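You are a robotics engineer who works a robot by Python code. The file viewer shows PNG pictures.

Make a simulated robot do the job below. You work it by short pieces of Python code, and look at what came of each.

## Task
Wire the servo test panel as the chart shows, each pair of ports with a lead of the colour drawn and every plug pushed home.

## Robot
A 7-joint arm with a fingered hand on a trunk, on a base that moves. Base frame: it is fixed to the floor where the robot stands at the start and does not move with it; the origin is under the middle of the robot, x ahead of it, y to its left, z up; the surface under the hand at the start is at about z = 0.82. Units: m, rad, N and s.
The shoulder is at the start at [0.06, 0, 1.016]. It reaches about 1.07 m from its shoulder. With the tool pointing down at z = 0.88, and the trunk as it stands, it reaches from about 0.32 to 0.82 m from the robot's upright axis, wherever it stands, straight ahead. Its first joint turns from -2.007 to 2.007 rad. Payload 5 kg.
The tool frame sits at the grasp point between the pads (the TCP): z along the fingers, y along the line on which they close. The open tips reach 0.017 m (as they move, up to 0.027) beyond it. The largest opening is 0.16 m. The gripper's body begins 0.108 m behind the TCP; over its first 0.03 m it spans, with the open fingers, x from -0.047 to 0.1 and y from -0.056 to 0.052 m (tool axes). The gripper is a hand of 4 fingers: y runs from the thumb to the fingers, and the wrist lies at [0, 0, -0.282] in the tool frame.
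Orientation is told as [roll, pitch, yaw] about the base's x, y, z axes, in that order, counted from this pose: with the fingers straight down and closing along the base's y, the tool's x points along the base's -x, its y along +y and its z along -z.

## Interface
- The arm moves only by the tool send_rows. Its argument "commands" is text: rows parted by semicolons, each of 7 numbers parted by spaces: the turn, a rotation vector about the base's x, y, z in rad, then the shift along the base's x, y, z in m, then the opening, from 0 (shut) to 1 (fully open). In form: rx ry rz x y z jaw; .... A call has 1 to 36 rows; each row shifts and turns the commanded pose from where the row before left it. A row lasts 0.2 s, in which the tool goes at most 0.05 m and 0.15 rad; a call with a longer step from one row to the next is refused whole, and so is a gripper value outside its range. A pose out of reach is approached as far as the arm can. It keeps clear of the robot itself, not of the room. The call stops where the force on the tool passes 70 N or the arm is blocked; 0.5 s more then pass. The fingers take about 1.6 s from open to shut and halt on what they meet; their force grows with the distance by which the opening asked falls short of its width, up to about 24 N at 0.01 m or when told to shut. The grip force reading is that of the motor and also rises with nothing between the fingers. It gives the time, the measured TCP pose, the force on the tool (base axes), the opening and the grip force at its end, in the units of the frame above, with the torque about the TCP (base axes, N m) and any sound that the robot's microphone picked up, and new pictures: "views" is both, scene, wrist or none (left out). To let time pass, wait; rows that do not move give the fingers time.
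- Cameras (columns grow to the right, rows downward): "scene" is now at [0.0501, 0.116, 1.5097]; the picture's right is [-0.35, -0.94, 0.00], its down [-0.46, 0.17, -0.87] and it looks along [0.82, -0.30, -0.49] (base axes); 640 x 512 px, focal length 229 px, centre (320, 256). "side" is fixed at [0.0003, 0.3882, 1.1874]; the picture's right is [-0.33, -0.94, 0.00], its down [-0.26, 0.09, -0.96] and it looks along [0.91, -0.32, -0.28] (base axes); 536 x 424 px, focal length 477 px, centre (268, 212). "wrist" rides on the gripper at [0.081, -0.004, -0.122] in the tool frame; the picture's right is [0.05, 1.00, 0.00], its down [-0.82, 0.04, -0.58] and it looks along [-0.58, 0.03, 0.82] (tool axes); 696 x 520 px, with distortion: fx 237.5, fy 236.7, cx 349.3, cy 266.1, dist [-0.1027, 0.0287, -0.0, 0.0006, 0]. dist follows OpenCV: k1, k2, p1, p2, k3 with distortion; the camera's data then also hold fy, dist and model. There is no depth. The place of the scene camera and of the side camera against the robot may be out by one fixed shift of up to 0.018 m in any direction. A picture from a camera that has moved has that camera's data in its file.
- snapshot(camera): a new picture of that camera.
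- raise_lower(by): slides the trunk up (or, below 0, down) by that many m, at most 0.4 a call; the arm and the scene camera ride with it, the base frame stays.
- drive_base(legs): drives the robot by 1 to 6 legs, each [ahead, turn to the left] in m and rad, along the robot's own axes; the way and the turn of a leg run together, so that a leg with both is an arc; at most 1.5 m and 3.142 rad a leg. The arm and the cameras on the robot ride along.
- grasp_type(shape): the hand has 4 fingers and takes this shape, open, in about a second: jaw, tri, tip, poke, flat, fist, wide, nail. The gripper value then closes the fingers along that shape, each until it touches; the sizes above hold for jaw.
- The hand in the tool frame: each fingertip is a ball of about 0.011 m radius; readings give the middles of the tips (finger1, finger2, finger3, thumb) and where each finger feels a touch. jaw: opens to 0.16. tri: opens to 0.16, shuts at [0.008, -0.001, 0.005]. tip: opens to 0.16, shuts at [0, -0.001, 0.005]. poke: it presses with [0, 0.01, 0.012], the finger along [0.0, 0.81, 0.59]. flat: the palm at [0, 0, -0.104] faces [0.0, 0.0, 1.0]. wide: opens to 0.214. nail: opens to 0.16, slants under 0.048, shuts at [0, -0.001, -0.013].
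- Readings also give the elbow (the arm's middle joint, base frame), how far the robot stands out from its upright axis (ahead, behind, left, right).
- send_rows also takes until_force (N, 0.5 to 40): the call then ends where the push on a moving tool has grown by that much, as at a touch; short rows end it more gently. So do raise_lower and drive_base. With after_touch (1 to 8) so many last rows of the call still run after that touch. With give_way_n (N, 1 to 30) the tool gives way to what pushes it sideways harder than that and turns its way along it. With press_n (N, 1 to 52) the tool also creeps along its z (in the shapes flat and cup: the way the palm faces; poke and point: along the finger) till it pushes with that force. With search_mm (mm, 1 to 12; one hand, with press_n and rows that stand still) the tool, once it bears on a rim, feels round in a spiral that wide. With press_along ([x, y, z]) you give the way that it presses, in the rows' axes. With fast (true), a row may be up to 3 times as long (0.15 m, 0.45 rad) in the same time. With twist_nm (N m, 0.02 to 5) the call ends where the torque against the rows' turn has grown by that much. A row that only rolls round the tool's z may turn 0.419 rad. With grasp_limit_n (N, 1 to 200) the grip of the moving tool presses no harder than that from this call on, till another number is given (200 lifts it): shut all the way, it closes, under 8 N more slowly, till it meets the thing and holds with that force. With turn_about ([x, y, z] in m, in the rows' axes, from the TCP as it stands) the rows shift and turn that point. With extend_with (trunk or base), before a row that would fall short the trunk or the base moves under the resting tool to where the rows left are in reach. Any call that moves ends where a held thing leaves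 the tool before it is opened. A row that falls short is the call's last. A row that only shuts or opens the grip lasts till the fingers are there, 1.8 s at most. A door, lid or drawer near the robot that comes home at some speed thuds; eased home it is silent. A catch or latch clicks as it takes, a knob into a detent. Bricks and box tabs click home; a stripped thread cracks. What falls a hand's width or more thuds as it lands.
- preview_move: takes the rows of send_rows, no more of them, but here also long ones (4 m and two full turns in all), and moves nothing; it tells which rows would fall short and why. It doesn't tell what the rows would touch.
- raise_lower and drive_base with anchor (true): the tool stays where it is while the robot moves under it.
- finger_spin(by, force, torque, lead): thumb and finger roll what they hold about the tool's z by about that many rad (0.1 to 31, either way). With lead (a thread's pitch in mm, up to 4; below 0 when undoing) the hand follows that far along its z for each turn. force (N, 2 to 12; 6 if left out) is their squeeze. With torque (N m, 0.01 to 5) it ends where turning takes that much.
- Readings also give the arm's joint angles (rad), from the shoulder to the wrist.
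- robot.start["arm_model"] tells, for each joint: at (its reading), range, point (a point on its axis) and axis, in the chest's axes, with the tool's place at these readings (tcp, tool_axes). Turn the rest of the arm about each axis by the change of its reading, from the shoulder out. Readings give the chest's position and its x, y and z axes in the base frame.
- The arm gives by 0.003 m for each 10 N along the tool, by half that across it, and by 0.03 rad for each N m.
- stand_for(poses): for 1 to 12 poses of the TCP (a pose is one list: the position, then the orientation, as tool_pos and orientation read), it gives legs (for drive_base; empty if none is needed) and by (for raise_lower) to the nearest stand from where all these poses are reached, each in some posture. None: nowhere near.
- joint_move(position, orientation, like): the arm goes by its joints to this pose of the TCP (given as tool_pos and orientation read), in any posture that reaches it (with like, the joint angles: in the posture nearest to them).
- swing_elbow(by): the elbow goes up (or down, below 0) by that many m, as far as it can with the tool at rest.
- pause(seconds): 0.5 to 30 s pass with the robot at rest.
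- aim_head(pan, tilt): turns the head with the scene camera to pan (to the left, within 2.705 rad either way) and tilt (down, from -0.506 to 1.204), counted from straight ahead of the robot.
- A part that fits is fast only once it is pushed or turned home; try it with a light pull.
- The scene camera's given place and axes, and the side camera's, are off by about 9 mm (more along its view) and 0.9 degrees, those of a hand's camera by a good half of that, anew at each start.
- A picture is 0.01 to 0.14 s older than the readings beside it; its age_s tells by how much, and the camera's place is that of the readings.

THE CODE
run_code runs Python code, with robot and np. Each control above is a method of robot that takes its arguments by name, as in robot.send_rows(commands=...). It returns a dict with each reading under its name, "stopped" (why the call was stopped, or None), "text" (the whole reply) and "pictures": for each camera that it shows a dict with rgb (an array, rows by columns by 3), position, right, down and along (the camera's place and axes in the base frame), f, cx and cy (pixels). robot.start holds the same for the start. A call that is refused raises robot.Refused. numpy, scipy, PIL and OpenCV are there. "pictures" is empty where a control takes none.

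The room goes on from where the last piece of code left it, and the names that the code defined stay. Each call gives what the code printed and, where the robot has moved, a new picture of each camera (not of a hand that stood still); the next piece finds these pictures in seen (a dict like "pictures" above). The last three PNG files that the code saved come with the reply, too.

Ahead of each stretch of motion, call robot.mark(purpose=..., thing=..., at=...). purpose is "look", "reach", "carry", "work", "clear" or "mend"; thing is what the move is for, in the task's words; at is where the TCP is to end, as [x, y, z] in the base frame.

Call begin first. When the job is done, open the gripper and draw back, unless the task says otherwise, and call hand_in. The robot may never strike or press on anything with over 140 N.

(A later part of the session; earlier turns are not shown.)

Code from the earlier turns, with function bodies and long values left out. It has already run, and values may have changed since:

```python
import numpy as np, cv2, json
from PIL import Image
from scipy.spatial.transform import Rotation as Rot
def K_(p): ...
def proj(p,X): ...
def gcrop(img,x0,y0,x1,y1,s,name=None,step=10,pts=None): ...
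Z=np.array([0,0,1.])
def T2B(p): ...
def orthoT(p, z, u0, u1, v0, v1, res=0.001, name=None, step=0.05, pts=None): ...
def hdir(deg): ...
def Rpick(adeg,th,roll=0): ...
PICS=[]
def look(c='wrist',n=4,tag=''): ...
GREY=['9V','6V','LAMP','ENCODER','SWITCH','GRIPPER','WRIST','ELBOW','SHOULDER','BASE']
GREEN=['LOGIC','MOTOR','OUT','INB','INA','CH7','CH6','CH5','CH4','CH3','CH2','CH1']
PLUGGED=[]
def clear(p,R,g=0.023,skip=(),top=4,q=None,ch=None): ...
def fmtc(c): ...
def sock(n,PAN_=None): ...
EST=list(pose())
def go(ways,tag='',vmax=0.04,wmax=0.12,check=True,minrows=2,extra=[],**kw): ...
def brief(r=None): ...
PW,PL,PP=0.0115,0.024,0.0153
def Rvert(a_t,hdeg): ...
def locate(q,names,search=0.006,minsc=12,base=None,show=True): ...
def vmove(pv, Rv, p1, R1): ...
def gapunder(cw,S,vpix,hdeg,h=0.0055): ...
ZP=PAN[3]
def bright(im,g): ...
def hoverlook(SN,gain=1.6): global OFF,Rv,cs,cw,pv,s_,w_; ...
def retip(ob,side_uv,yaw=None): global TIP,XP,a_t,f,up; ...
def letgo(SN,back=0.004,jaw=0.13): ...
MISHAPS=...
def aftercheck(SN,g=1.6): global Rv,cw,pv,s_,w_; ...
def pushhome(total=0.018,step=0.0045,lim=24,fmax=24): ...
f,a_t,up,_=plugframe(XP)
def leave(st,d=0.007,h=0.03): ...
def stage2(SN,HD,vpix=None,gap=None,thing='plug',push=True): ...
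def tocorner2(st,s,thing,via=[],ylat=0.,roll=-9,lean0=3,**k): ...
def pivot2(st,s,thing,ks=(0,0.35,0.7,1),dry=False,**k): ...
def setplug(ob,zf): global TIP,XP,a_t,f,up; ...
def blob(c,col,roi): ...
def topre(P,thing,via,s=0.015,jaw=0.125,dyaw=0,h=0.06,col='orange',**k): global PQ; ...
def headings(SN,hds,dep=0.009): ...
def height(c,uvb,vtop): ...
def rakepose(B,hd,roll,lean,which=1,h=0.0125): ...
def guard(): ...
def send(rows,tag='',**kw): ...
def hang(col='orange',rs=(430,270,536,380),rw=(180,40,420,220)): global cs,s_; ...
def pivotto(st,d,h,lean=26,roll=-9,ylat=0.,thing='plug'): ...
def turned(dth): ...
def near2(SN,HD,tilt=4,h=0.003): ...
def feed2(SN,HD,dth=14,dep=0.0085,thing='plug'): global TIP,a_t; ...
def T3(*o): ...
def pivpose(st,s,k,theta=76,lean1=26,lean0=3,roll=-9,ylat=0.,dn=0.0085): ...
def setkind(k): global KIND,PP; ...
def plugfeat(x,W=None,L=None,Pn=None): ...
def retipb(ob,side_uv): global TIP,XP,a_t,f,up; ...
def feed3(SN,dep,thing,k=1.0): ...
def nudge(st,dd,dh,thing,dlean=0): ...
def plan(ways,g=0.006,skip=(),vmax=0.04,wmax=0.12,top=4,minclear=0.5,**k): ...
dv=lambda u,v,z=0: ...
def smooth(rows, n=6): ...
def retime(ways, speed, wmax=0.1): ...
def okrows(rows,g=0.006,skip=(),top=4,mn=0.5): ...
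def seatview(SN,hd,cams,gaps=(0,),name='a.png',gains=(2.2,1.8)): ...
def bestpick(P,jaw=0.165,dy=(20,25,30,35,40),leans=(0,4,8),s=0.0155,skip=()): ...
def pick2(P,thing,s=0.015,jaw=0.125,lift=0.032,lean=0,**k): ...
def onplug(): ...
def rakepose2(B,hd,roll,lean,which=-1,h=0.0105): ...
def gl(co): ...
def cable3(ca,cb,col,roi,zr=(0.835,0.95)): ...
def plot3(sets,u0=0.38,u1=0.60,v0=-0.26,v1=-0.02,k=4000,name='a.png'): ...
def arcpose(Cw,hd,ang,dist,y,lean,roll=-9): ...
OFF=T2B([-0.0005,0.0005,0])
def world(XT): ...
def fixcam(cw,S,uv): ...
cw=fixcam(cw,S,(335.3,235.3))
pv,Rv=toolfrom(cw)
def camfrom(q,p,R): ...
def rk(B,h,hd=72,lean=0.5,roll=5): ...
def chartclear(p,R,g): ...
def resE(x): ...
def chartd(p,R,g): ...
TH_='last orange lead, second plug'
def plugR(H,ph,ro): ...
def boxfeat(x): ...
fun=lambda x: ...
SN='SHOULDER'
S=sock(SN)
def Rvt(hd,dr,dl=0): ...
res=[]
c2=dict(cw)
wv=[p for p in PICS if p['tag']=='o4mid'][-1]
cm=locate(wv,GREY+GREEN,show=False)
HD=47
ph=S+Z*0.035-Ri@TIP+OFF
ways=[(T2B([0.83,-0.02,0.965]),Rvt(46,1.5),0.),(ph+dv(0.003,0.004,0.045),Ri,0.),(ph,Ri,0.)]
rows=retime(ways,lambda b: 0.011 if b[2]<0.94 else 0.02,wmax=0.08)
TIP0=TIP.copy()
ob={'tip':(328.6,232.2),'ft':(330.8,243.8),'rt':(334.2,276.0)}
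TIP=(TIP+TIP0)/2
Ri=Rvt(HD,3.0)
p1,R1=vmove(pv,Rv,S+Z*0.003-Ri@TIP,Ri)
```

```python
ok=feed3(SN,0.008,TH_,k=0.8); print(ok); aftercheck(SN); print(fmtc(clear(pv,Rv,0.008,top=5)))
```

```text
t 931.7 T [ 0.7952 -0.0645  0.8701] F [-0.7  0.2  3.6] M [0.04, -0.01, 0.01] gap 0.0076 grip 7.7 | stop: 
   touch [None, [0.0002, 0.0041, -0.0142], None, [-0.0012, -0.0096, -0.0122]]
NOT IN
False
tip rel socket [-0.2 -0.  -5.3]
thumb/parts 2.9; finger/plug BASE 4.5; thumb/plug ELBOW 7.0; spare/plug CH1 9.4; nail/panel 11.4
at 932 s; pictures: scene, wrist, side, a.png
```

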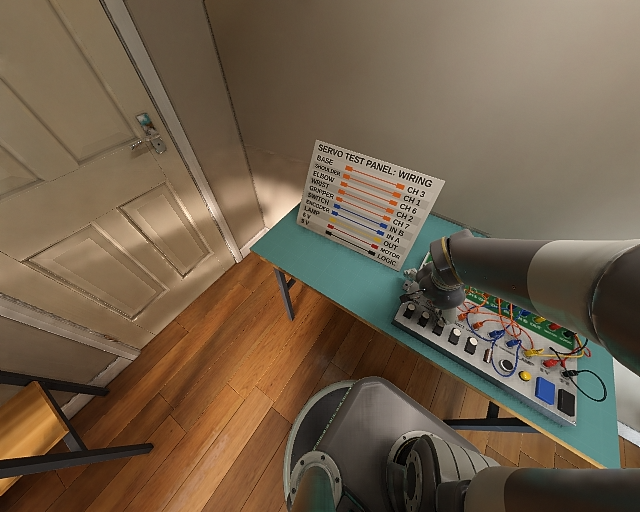

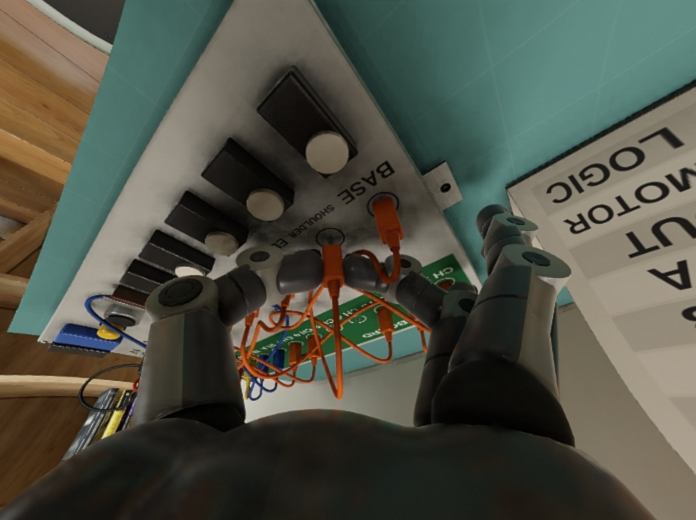

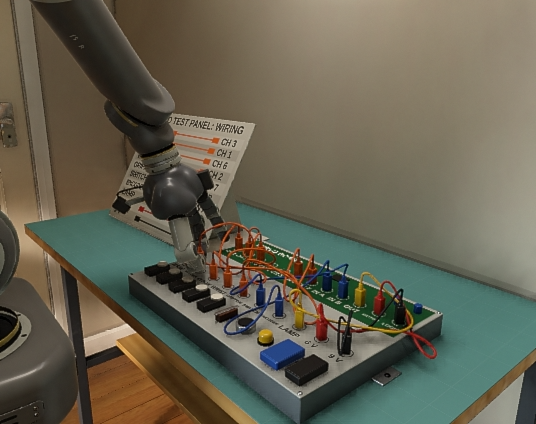

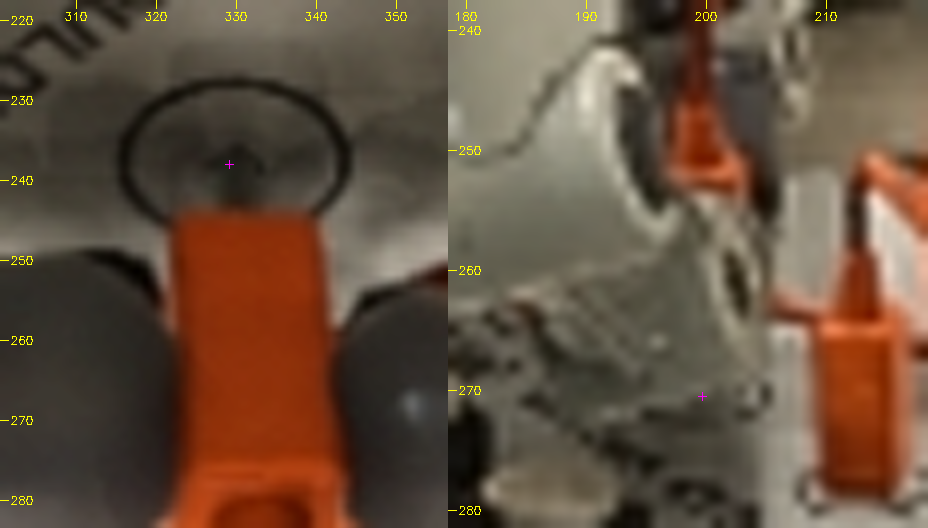

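```python
print('gap',gapunder(cw,S,243.8,HD))
stage2(SN,48,243.8,thing=TH_,push=False); aftercheck(SN)
```

```text
gap 10.412862226729994
gap 10.4
clearance: thumb/parts 2.5@0; finger/plug BASE 5.5@0; thumb/plug ELBOW 7.1@0 | rows 8 q [-0.26  0.05  0.05  2.22 -0.28  1.02 -0.85]
t 935.7 T [ 0.7951 -0.0628  0.8913] F [ 0.9 -0.   0.3] M [-0.02, 0.01, -0.03] gap 0.0026 grip 7.0 | stop: 
   mean force [-0.02, 0.13, 0.39]
   touch [None, [0.0012, 0.0029, -0.0089], None, [0.0018, -0.0051, -0.009]]
tip rel socket [ 3.2  8.6 19.1]
at 936 s; pictures: scene, wrist, side, a.png
```

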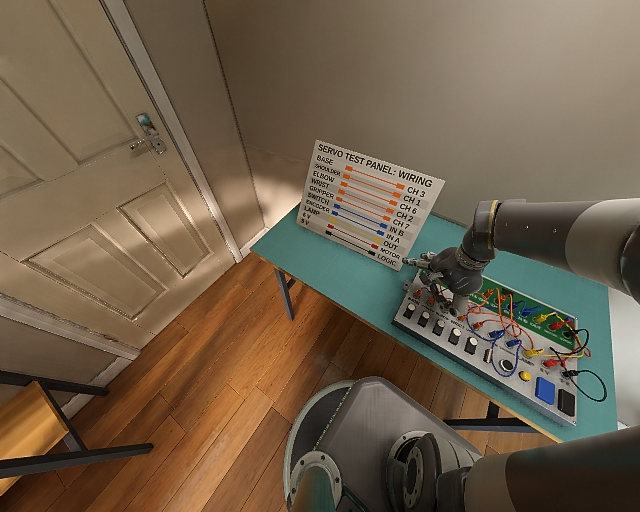

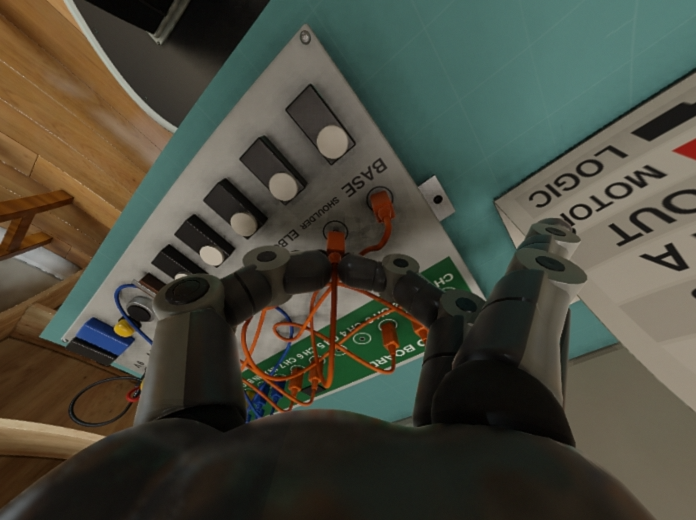

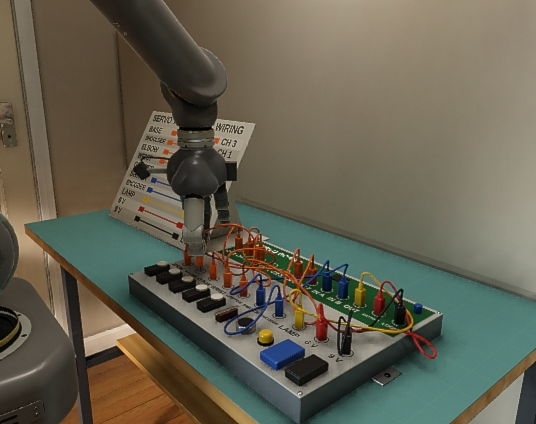

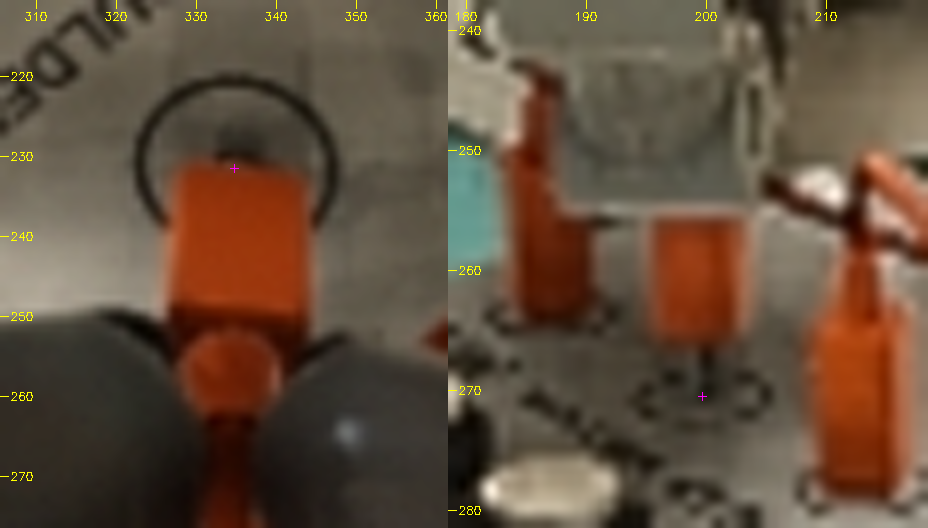

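```python
h=pushhome(0.0225,lim=20); print('heard',h); aftercheck(SN)
```

```text
F [-0.1  0.4  2.2] z 0.8894  
  F [-0.4 -0.8  5.4] z 0.8862  
  F [-0.1  0.7  6.8] z 0.8815 snap 
  F [-0.4  0.5 12.4] z 0.8803
heard True
tip rel socket [2.8 9.2 8.1]
at 940 s; pictures: scene, wrist, side, a.png
```

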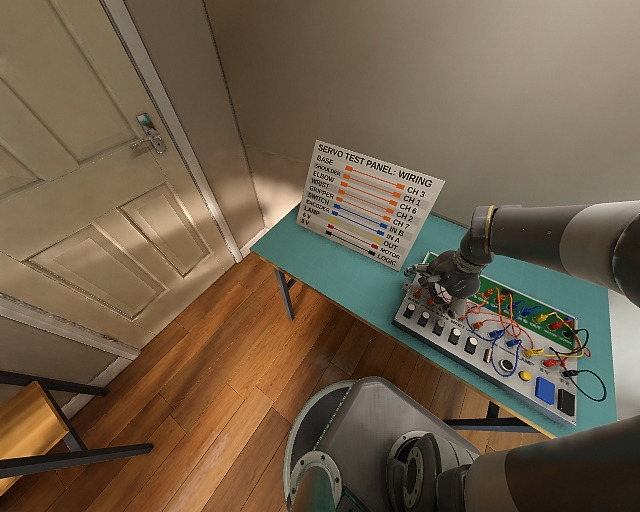

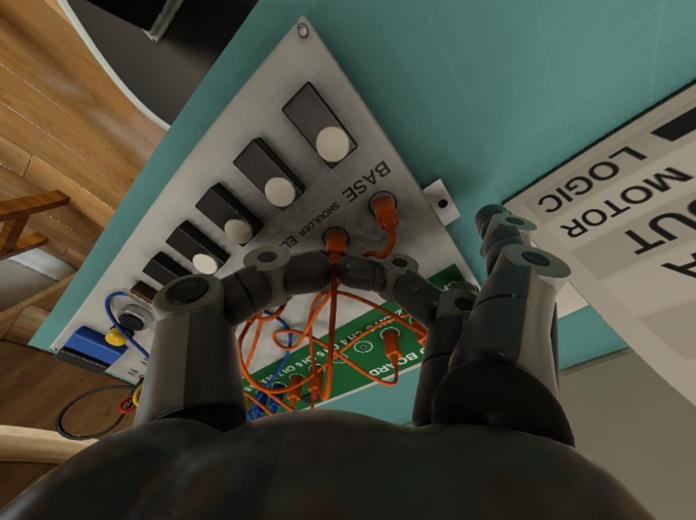

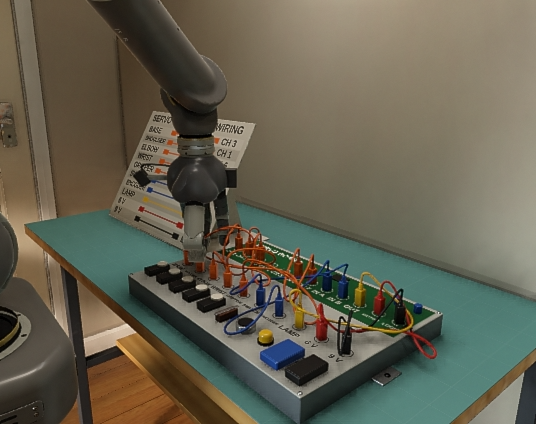

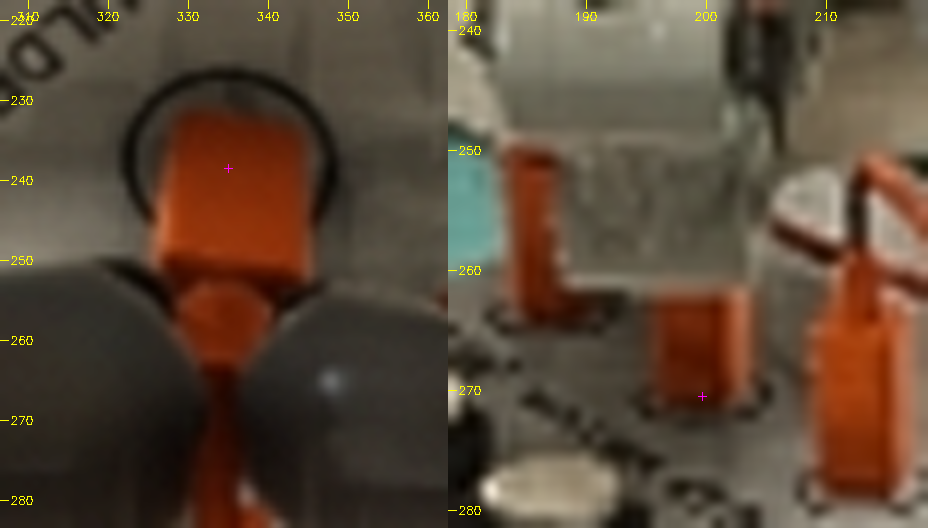

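```python
print('gap',gapunder(cw,S,231.6,48)); PLUGGED.append('SHOULDER')
letgo(SN,back=0.003,jaw=0.095)
w_=look('wrist',3,'open'); gcrop(bright(w_['rgb'],1.4),200,190,560,430,3,'a.png',40)
print(len(PLUGGED),PLUGGED)
```

```text
gap -0.28135347905103475
20 ['INB', 'SWITCH', 'INA', 'ENCODER', 'CH7', 'GRIPPER', 'CH6', 'ELBOW', 'MOTOR', '6V', 'CH2', 'WRIST', 'OUT', 'LAMP', 'CH3', 'BASE', 'LOGIC', '9V', 'CH1', 'SHOULDER']
at 941 s; pictures: scene, wrist, side, a.png
```

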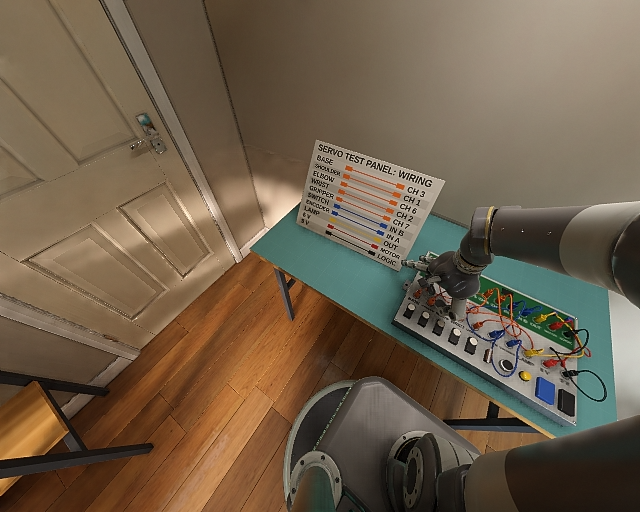

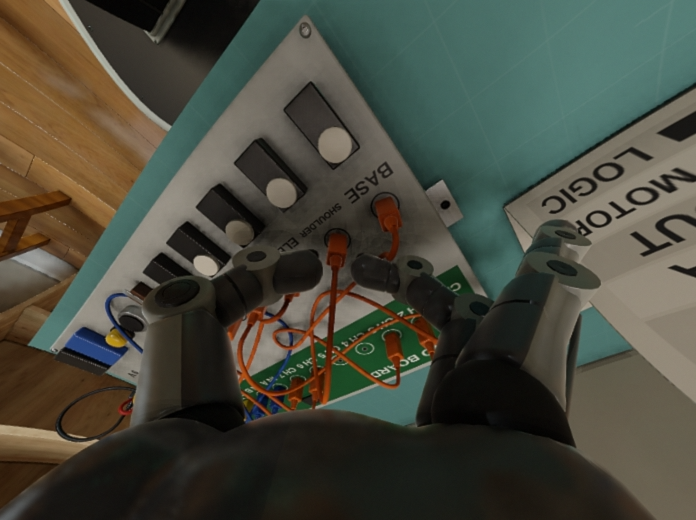

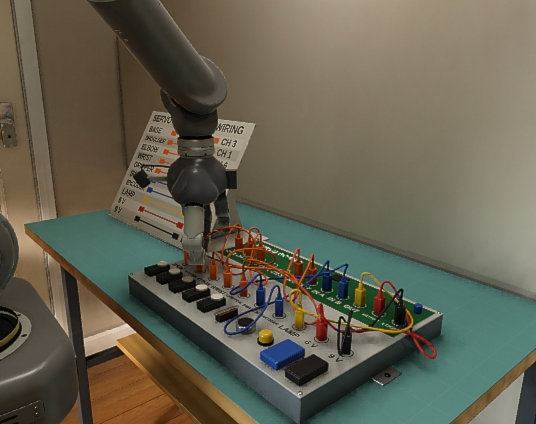

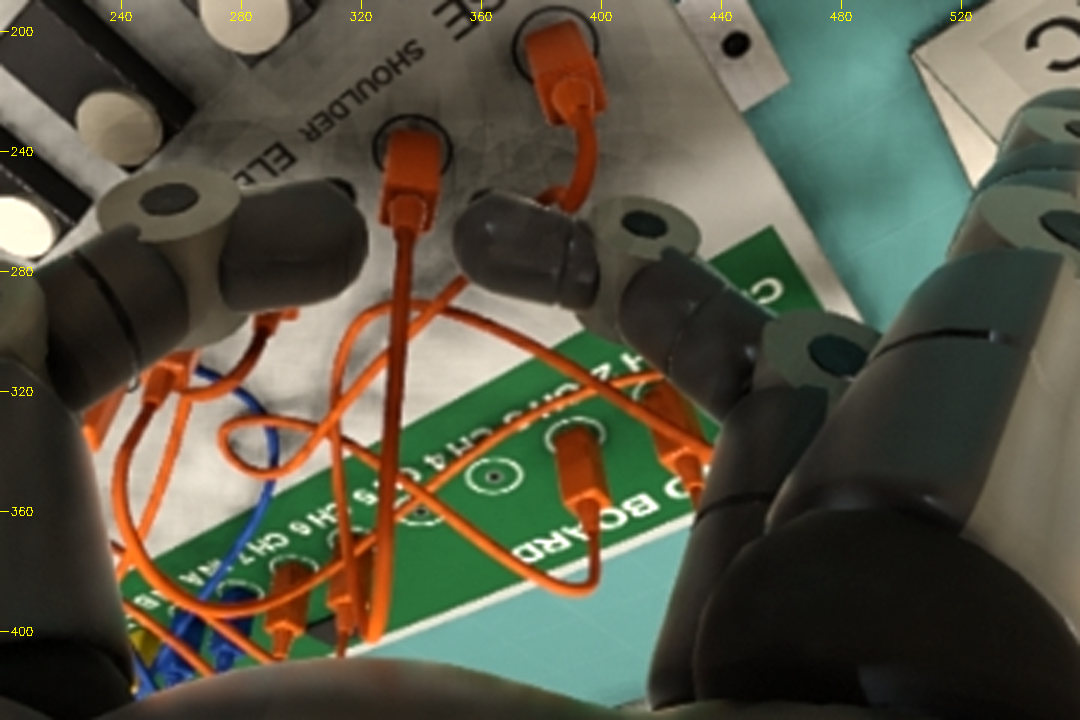

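```python
p0_,R0_=EST[0].copy(),EST[1].copy(); pe=T2B([0.665,-0.045,1.10])
ways=[(p0_+Z*0.05,R0_,0.095),(p0_+Z*0.11+dv(-0.012,0.004,0),R0_,0.12),(pe,Rpick(20,0),1.0)]
rows=retime(ways,lambda b: 0.014 if b[2]<0.95 else 0.025,wmax=0.1)
ok=okrows(rows,None,skip=('plug SHOULDER',),top=4)
if ok:
    robot.mark(purpose='clear',thing='wired panel',at=list(pe)); send(rows); brief()
    w_=look('wrist',8,'final'); s_=look('side',10,'final'); sc=look('scene',8,'final')
    gcrop(bright(s_['rgb'],1.3),165,205,445,375,6,'a.png',40)
```

```text
clearance: thumb/plug ELBOW 7.7@0; finger/plug BASE 10.2@0; thumbtip/plug ELBOW 10.6@0; fingertip/plug BASE 12.2@0 | rows 16 q [-0.08 -0.2  -0.1   1.92 -0.54  1.71 -0.93]
t 944.8 T [ 0.6655 -0.046   1.103 ] F [ 0.5 -0.7 -0.1] M [0.0, 0.0, -0.01] gap 0.1176 grip 0.0 | stop:
at 945 s; pictures: scene, wrist, side, a.png
```

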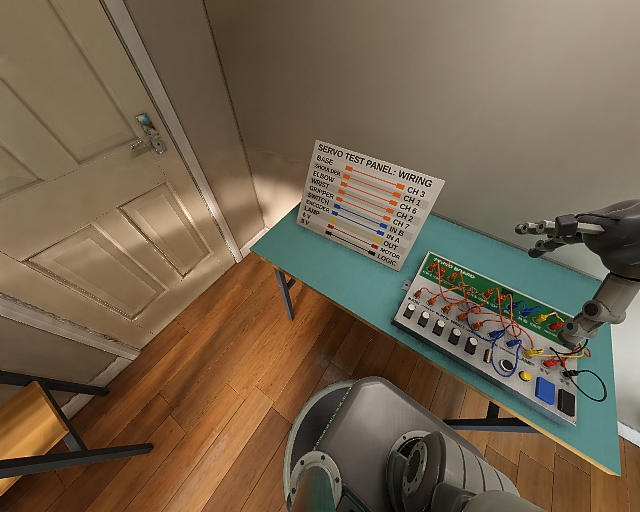

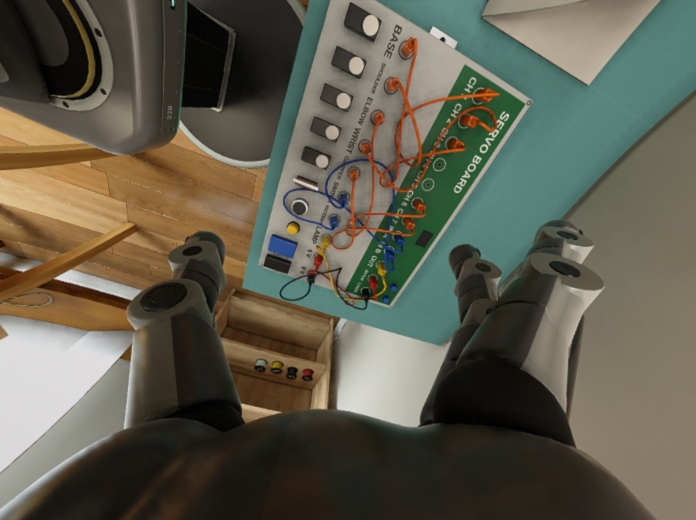

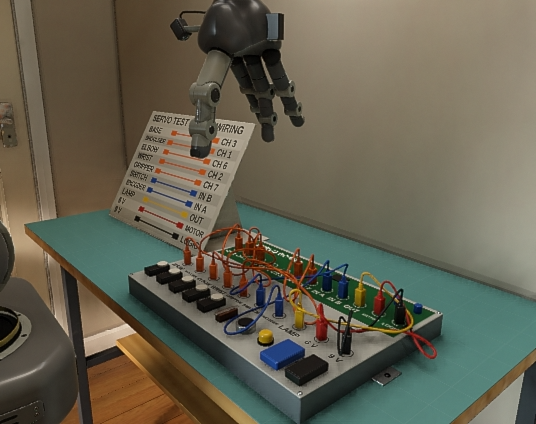

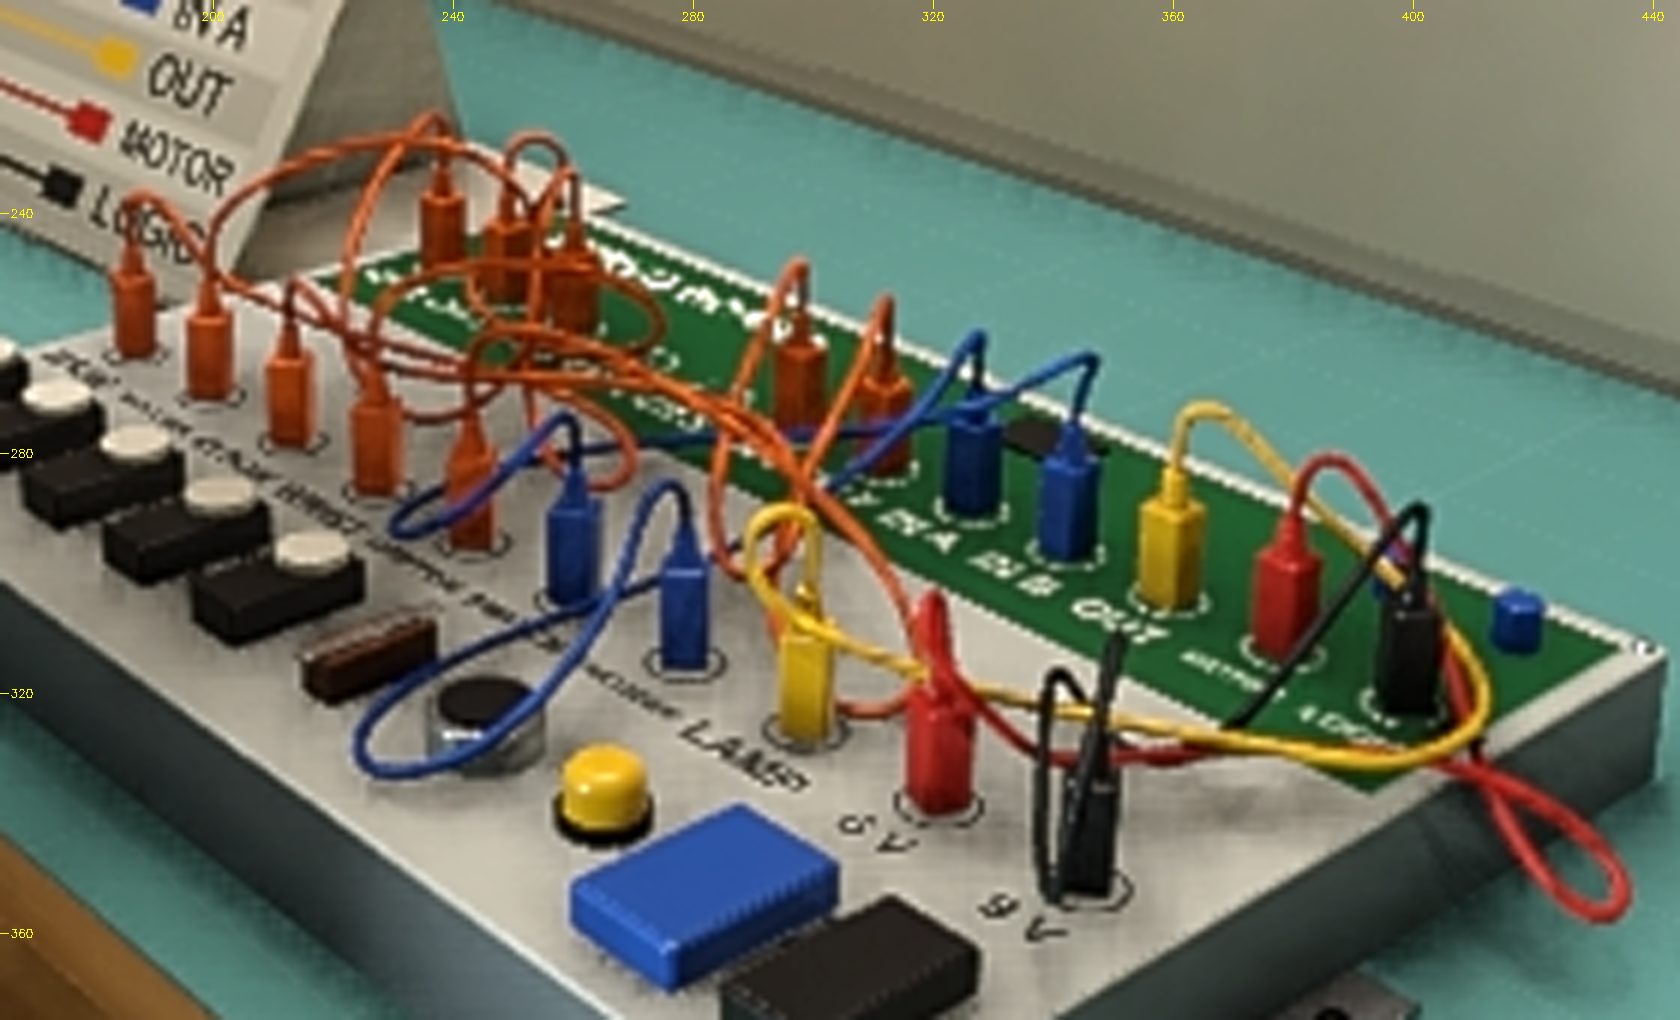

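```python
cs=locate(s_,GREY+GREEN,minsc=9,show=False)
def tile(cam,n,half=13,sc_=7):
    S_=sock(n); c0=proj(cam,S_+Z*0.015)[0]; u0,v0=int(c0[0])-half,int(c0[1])-int(half*1.6)
    im=cv2.resize(bright(cam['rgb'],1.35)[v0:v0+int(half*3.2),u0:u0+2*half],None,fx=sc_,fy=sc_,interpolation=cv2.INTER_CUBIC)
    d=cam['position']-S_; d[2]=0; d/=np.linalg.norm(d)
    for h in (0,PL):
        q=(proj(cam,S_+d*0.0065+Z*h)[0]-[u0,v0]+0.5)*sc_
        for x0,x1 in ((0,28),(im.shape[1]-28,im.shape[1])): cv2.line(im,(x0,int(q[1])),(x1,int(q[1])),(255,0,255),1)
        cv2.drawMarker(im,(int(q[0]),int(q[1])),(0,255,255),cv2.MARKER_CROSS,9,1)
    cv2.putText(im,n,(4,14),0,.5,(255,255,255),2); cv2.putText(im,n,(4,14),0,.5,(0,0,0),1); return im
g_=[n for n in GREY if n in PLUGGED]; gr=[n for n in GREEN if n in PLUGGED]; print(g_,gr)
Image.fromarray(np.vstack([np.hstack([tile(cs,n) for n in g_]),np.hstack([tile(cs,n) for n in gr])])).save('a.png')
cw=locate(w_,GREY+GREEN,show=False); c2=dict(cw); c2['rgb']=bright(cw['rgb'],1.15)
gcrop(c2['rgb'],265,10,535,320,5,'b.png',50)
gcrop(bright(sc['rgb'],1.15),290,135,450,275,7,'c.png',50)
```

```text
['9V', '6V', 'LAMP', 'ENCODER', 'SWITCH', 'GRIPPER', 'WRIST', 'ELBOW', 'SHOULDER', 'BASE'] ['LOGIC', 'MOTOR', 'OUT', 'INB', 'INA', 'CH7', 'CH6', 'CH3', 'CH2', 'CH1']
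at 945 s; pictures: a.png, b.png, c.png
```

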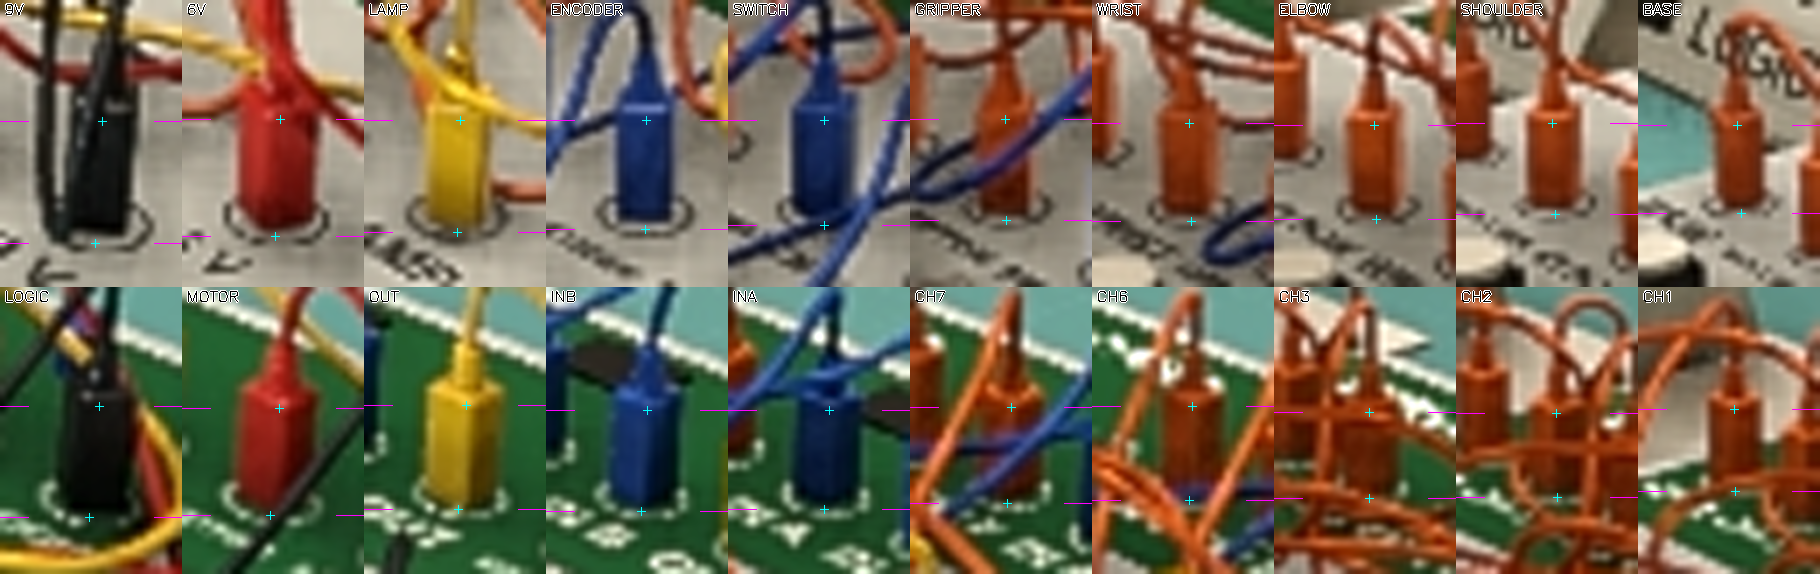

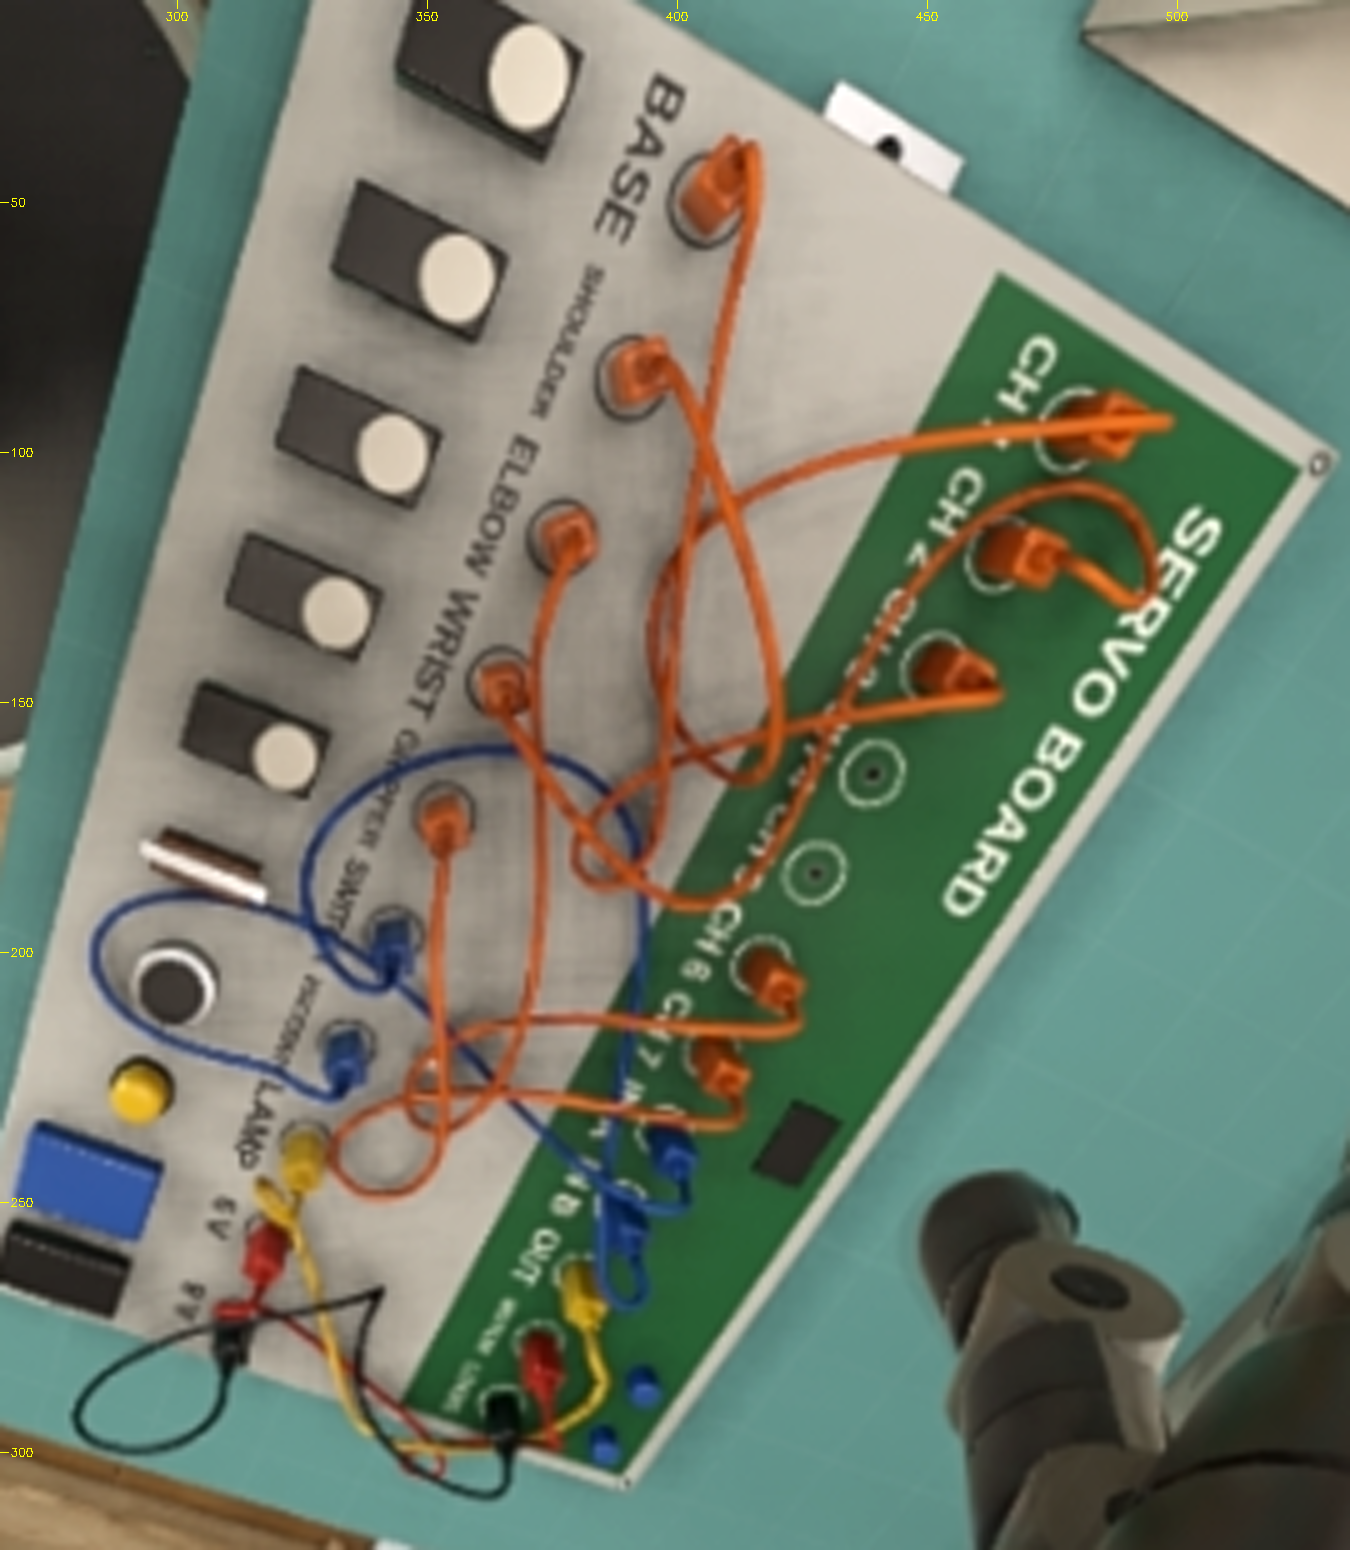

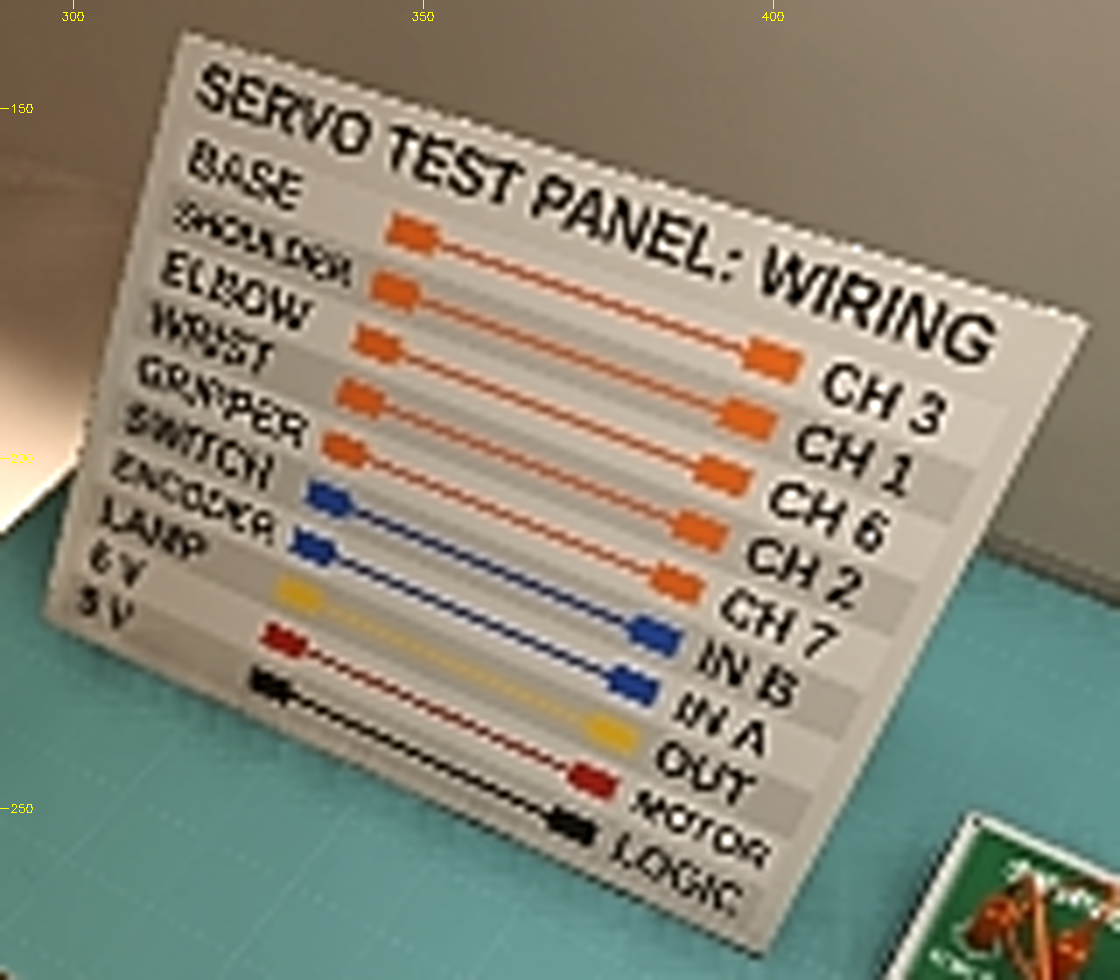

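```python
wo=[p for p in PICS if p['tag']=='open'][-1]; co=locate(wo,GREY+GREEN,show=False)
out=[]
for n in ('CH3','BASE','SHOULDER'):
    S_=sock(n); c0=proj(co,S_)[0]; u0,v0=int(c0[0]),int(c0[1]); d=co['position']-S_; d[2]=0; d/=np.linalg.norm(d)
    out.append(gcrop(bright(wo['rgb'],1.6),u0-16,v0-14,u0+18,v0+36,14,None,10,proj(co,[S_+d*0.006+Z*h for h in (0,0.003,PL)])))
Image.fromarray(np.hstack(out)).save('a.png')
r=robot.snapshot(camera='side'); print({k:r[k] for k in r if k in ('finger_gap','contact_force','time_s')}); print(MISHAPS)
```

```text
{}
['first fingertip pinch let a blue plug slip back onto the mat', 'spare nail brushed wall 2-5 N at B2 pick', 'spare fingers pressed wall 18 N at t=159', 't=296: coding slip turned the empty hand 107 deg wrong in free air; no contact', 't=517: a spare finger brushed the chart edge; chart slid about 1 cm, still upright', 't=699: boot of an orange plug missed the panel corner by 4 mm, tipping repeated', 't=722: black plug slipped off the raking fingertip, rake repeated', 't=733: sliding the black plug by friction did not work (finger slid off), hooked it instead', 't=741: side hook on the black plug slipped again', 'last orange plug slipped up out of the pinch while being tipped at the far corner (t=915)']
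at 945 s; pictures: a.png
```

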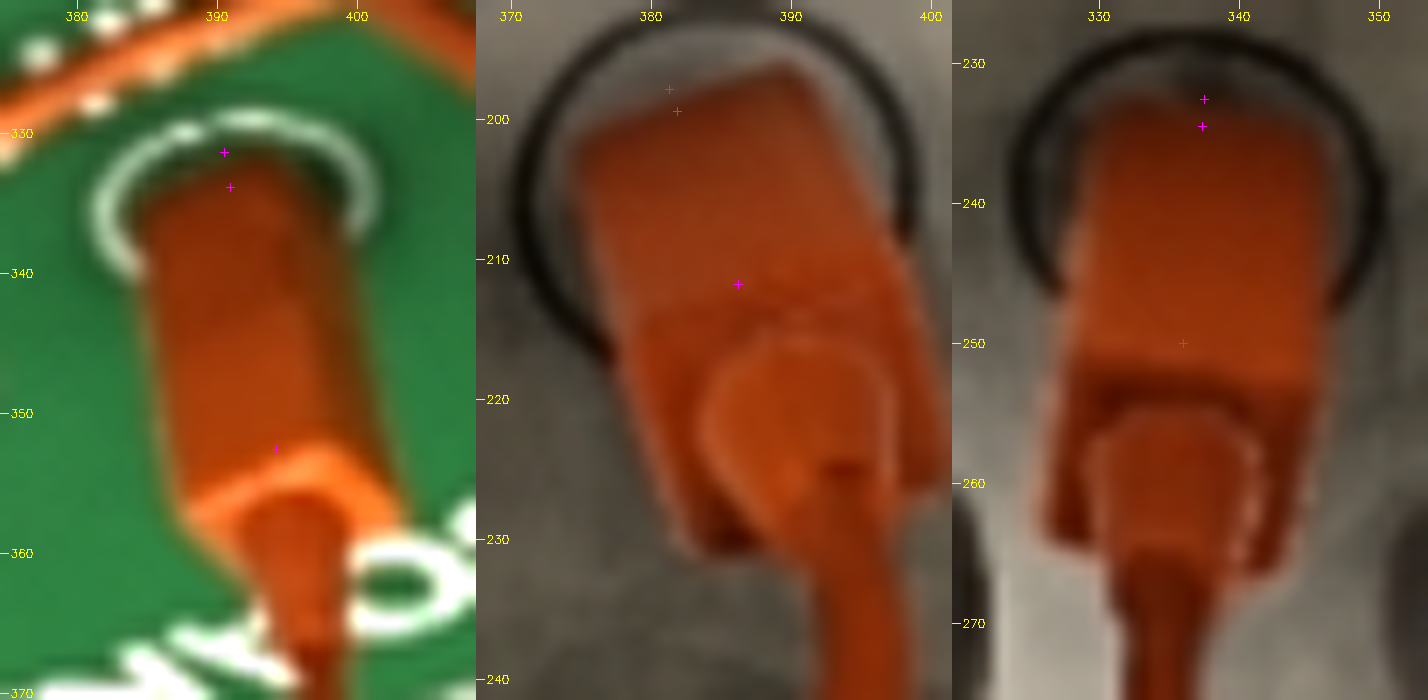

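Request:
hand_in()

```text
Handed in.
```

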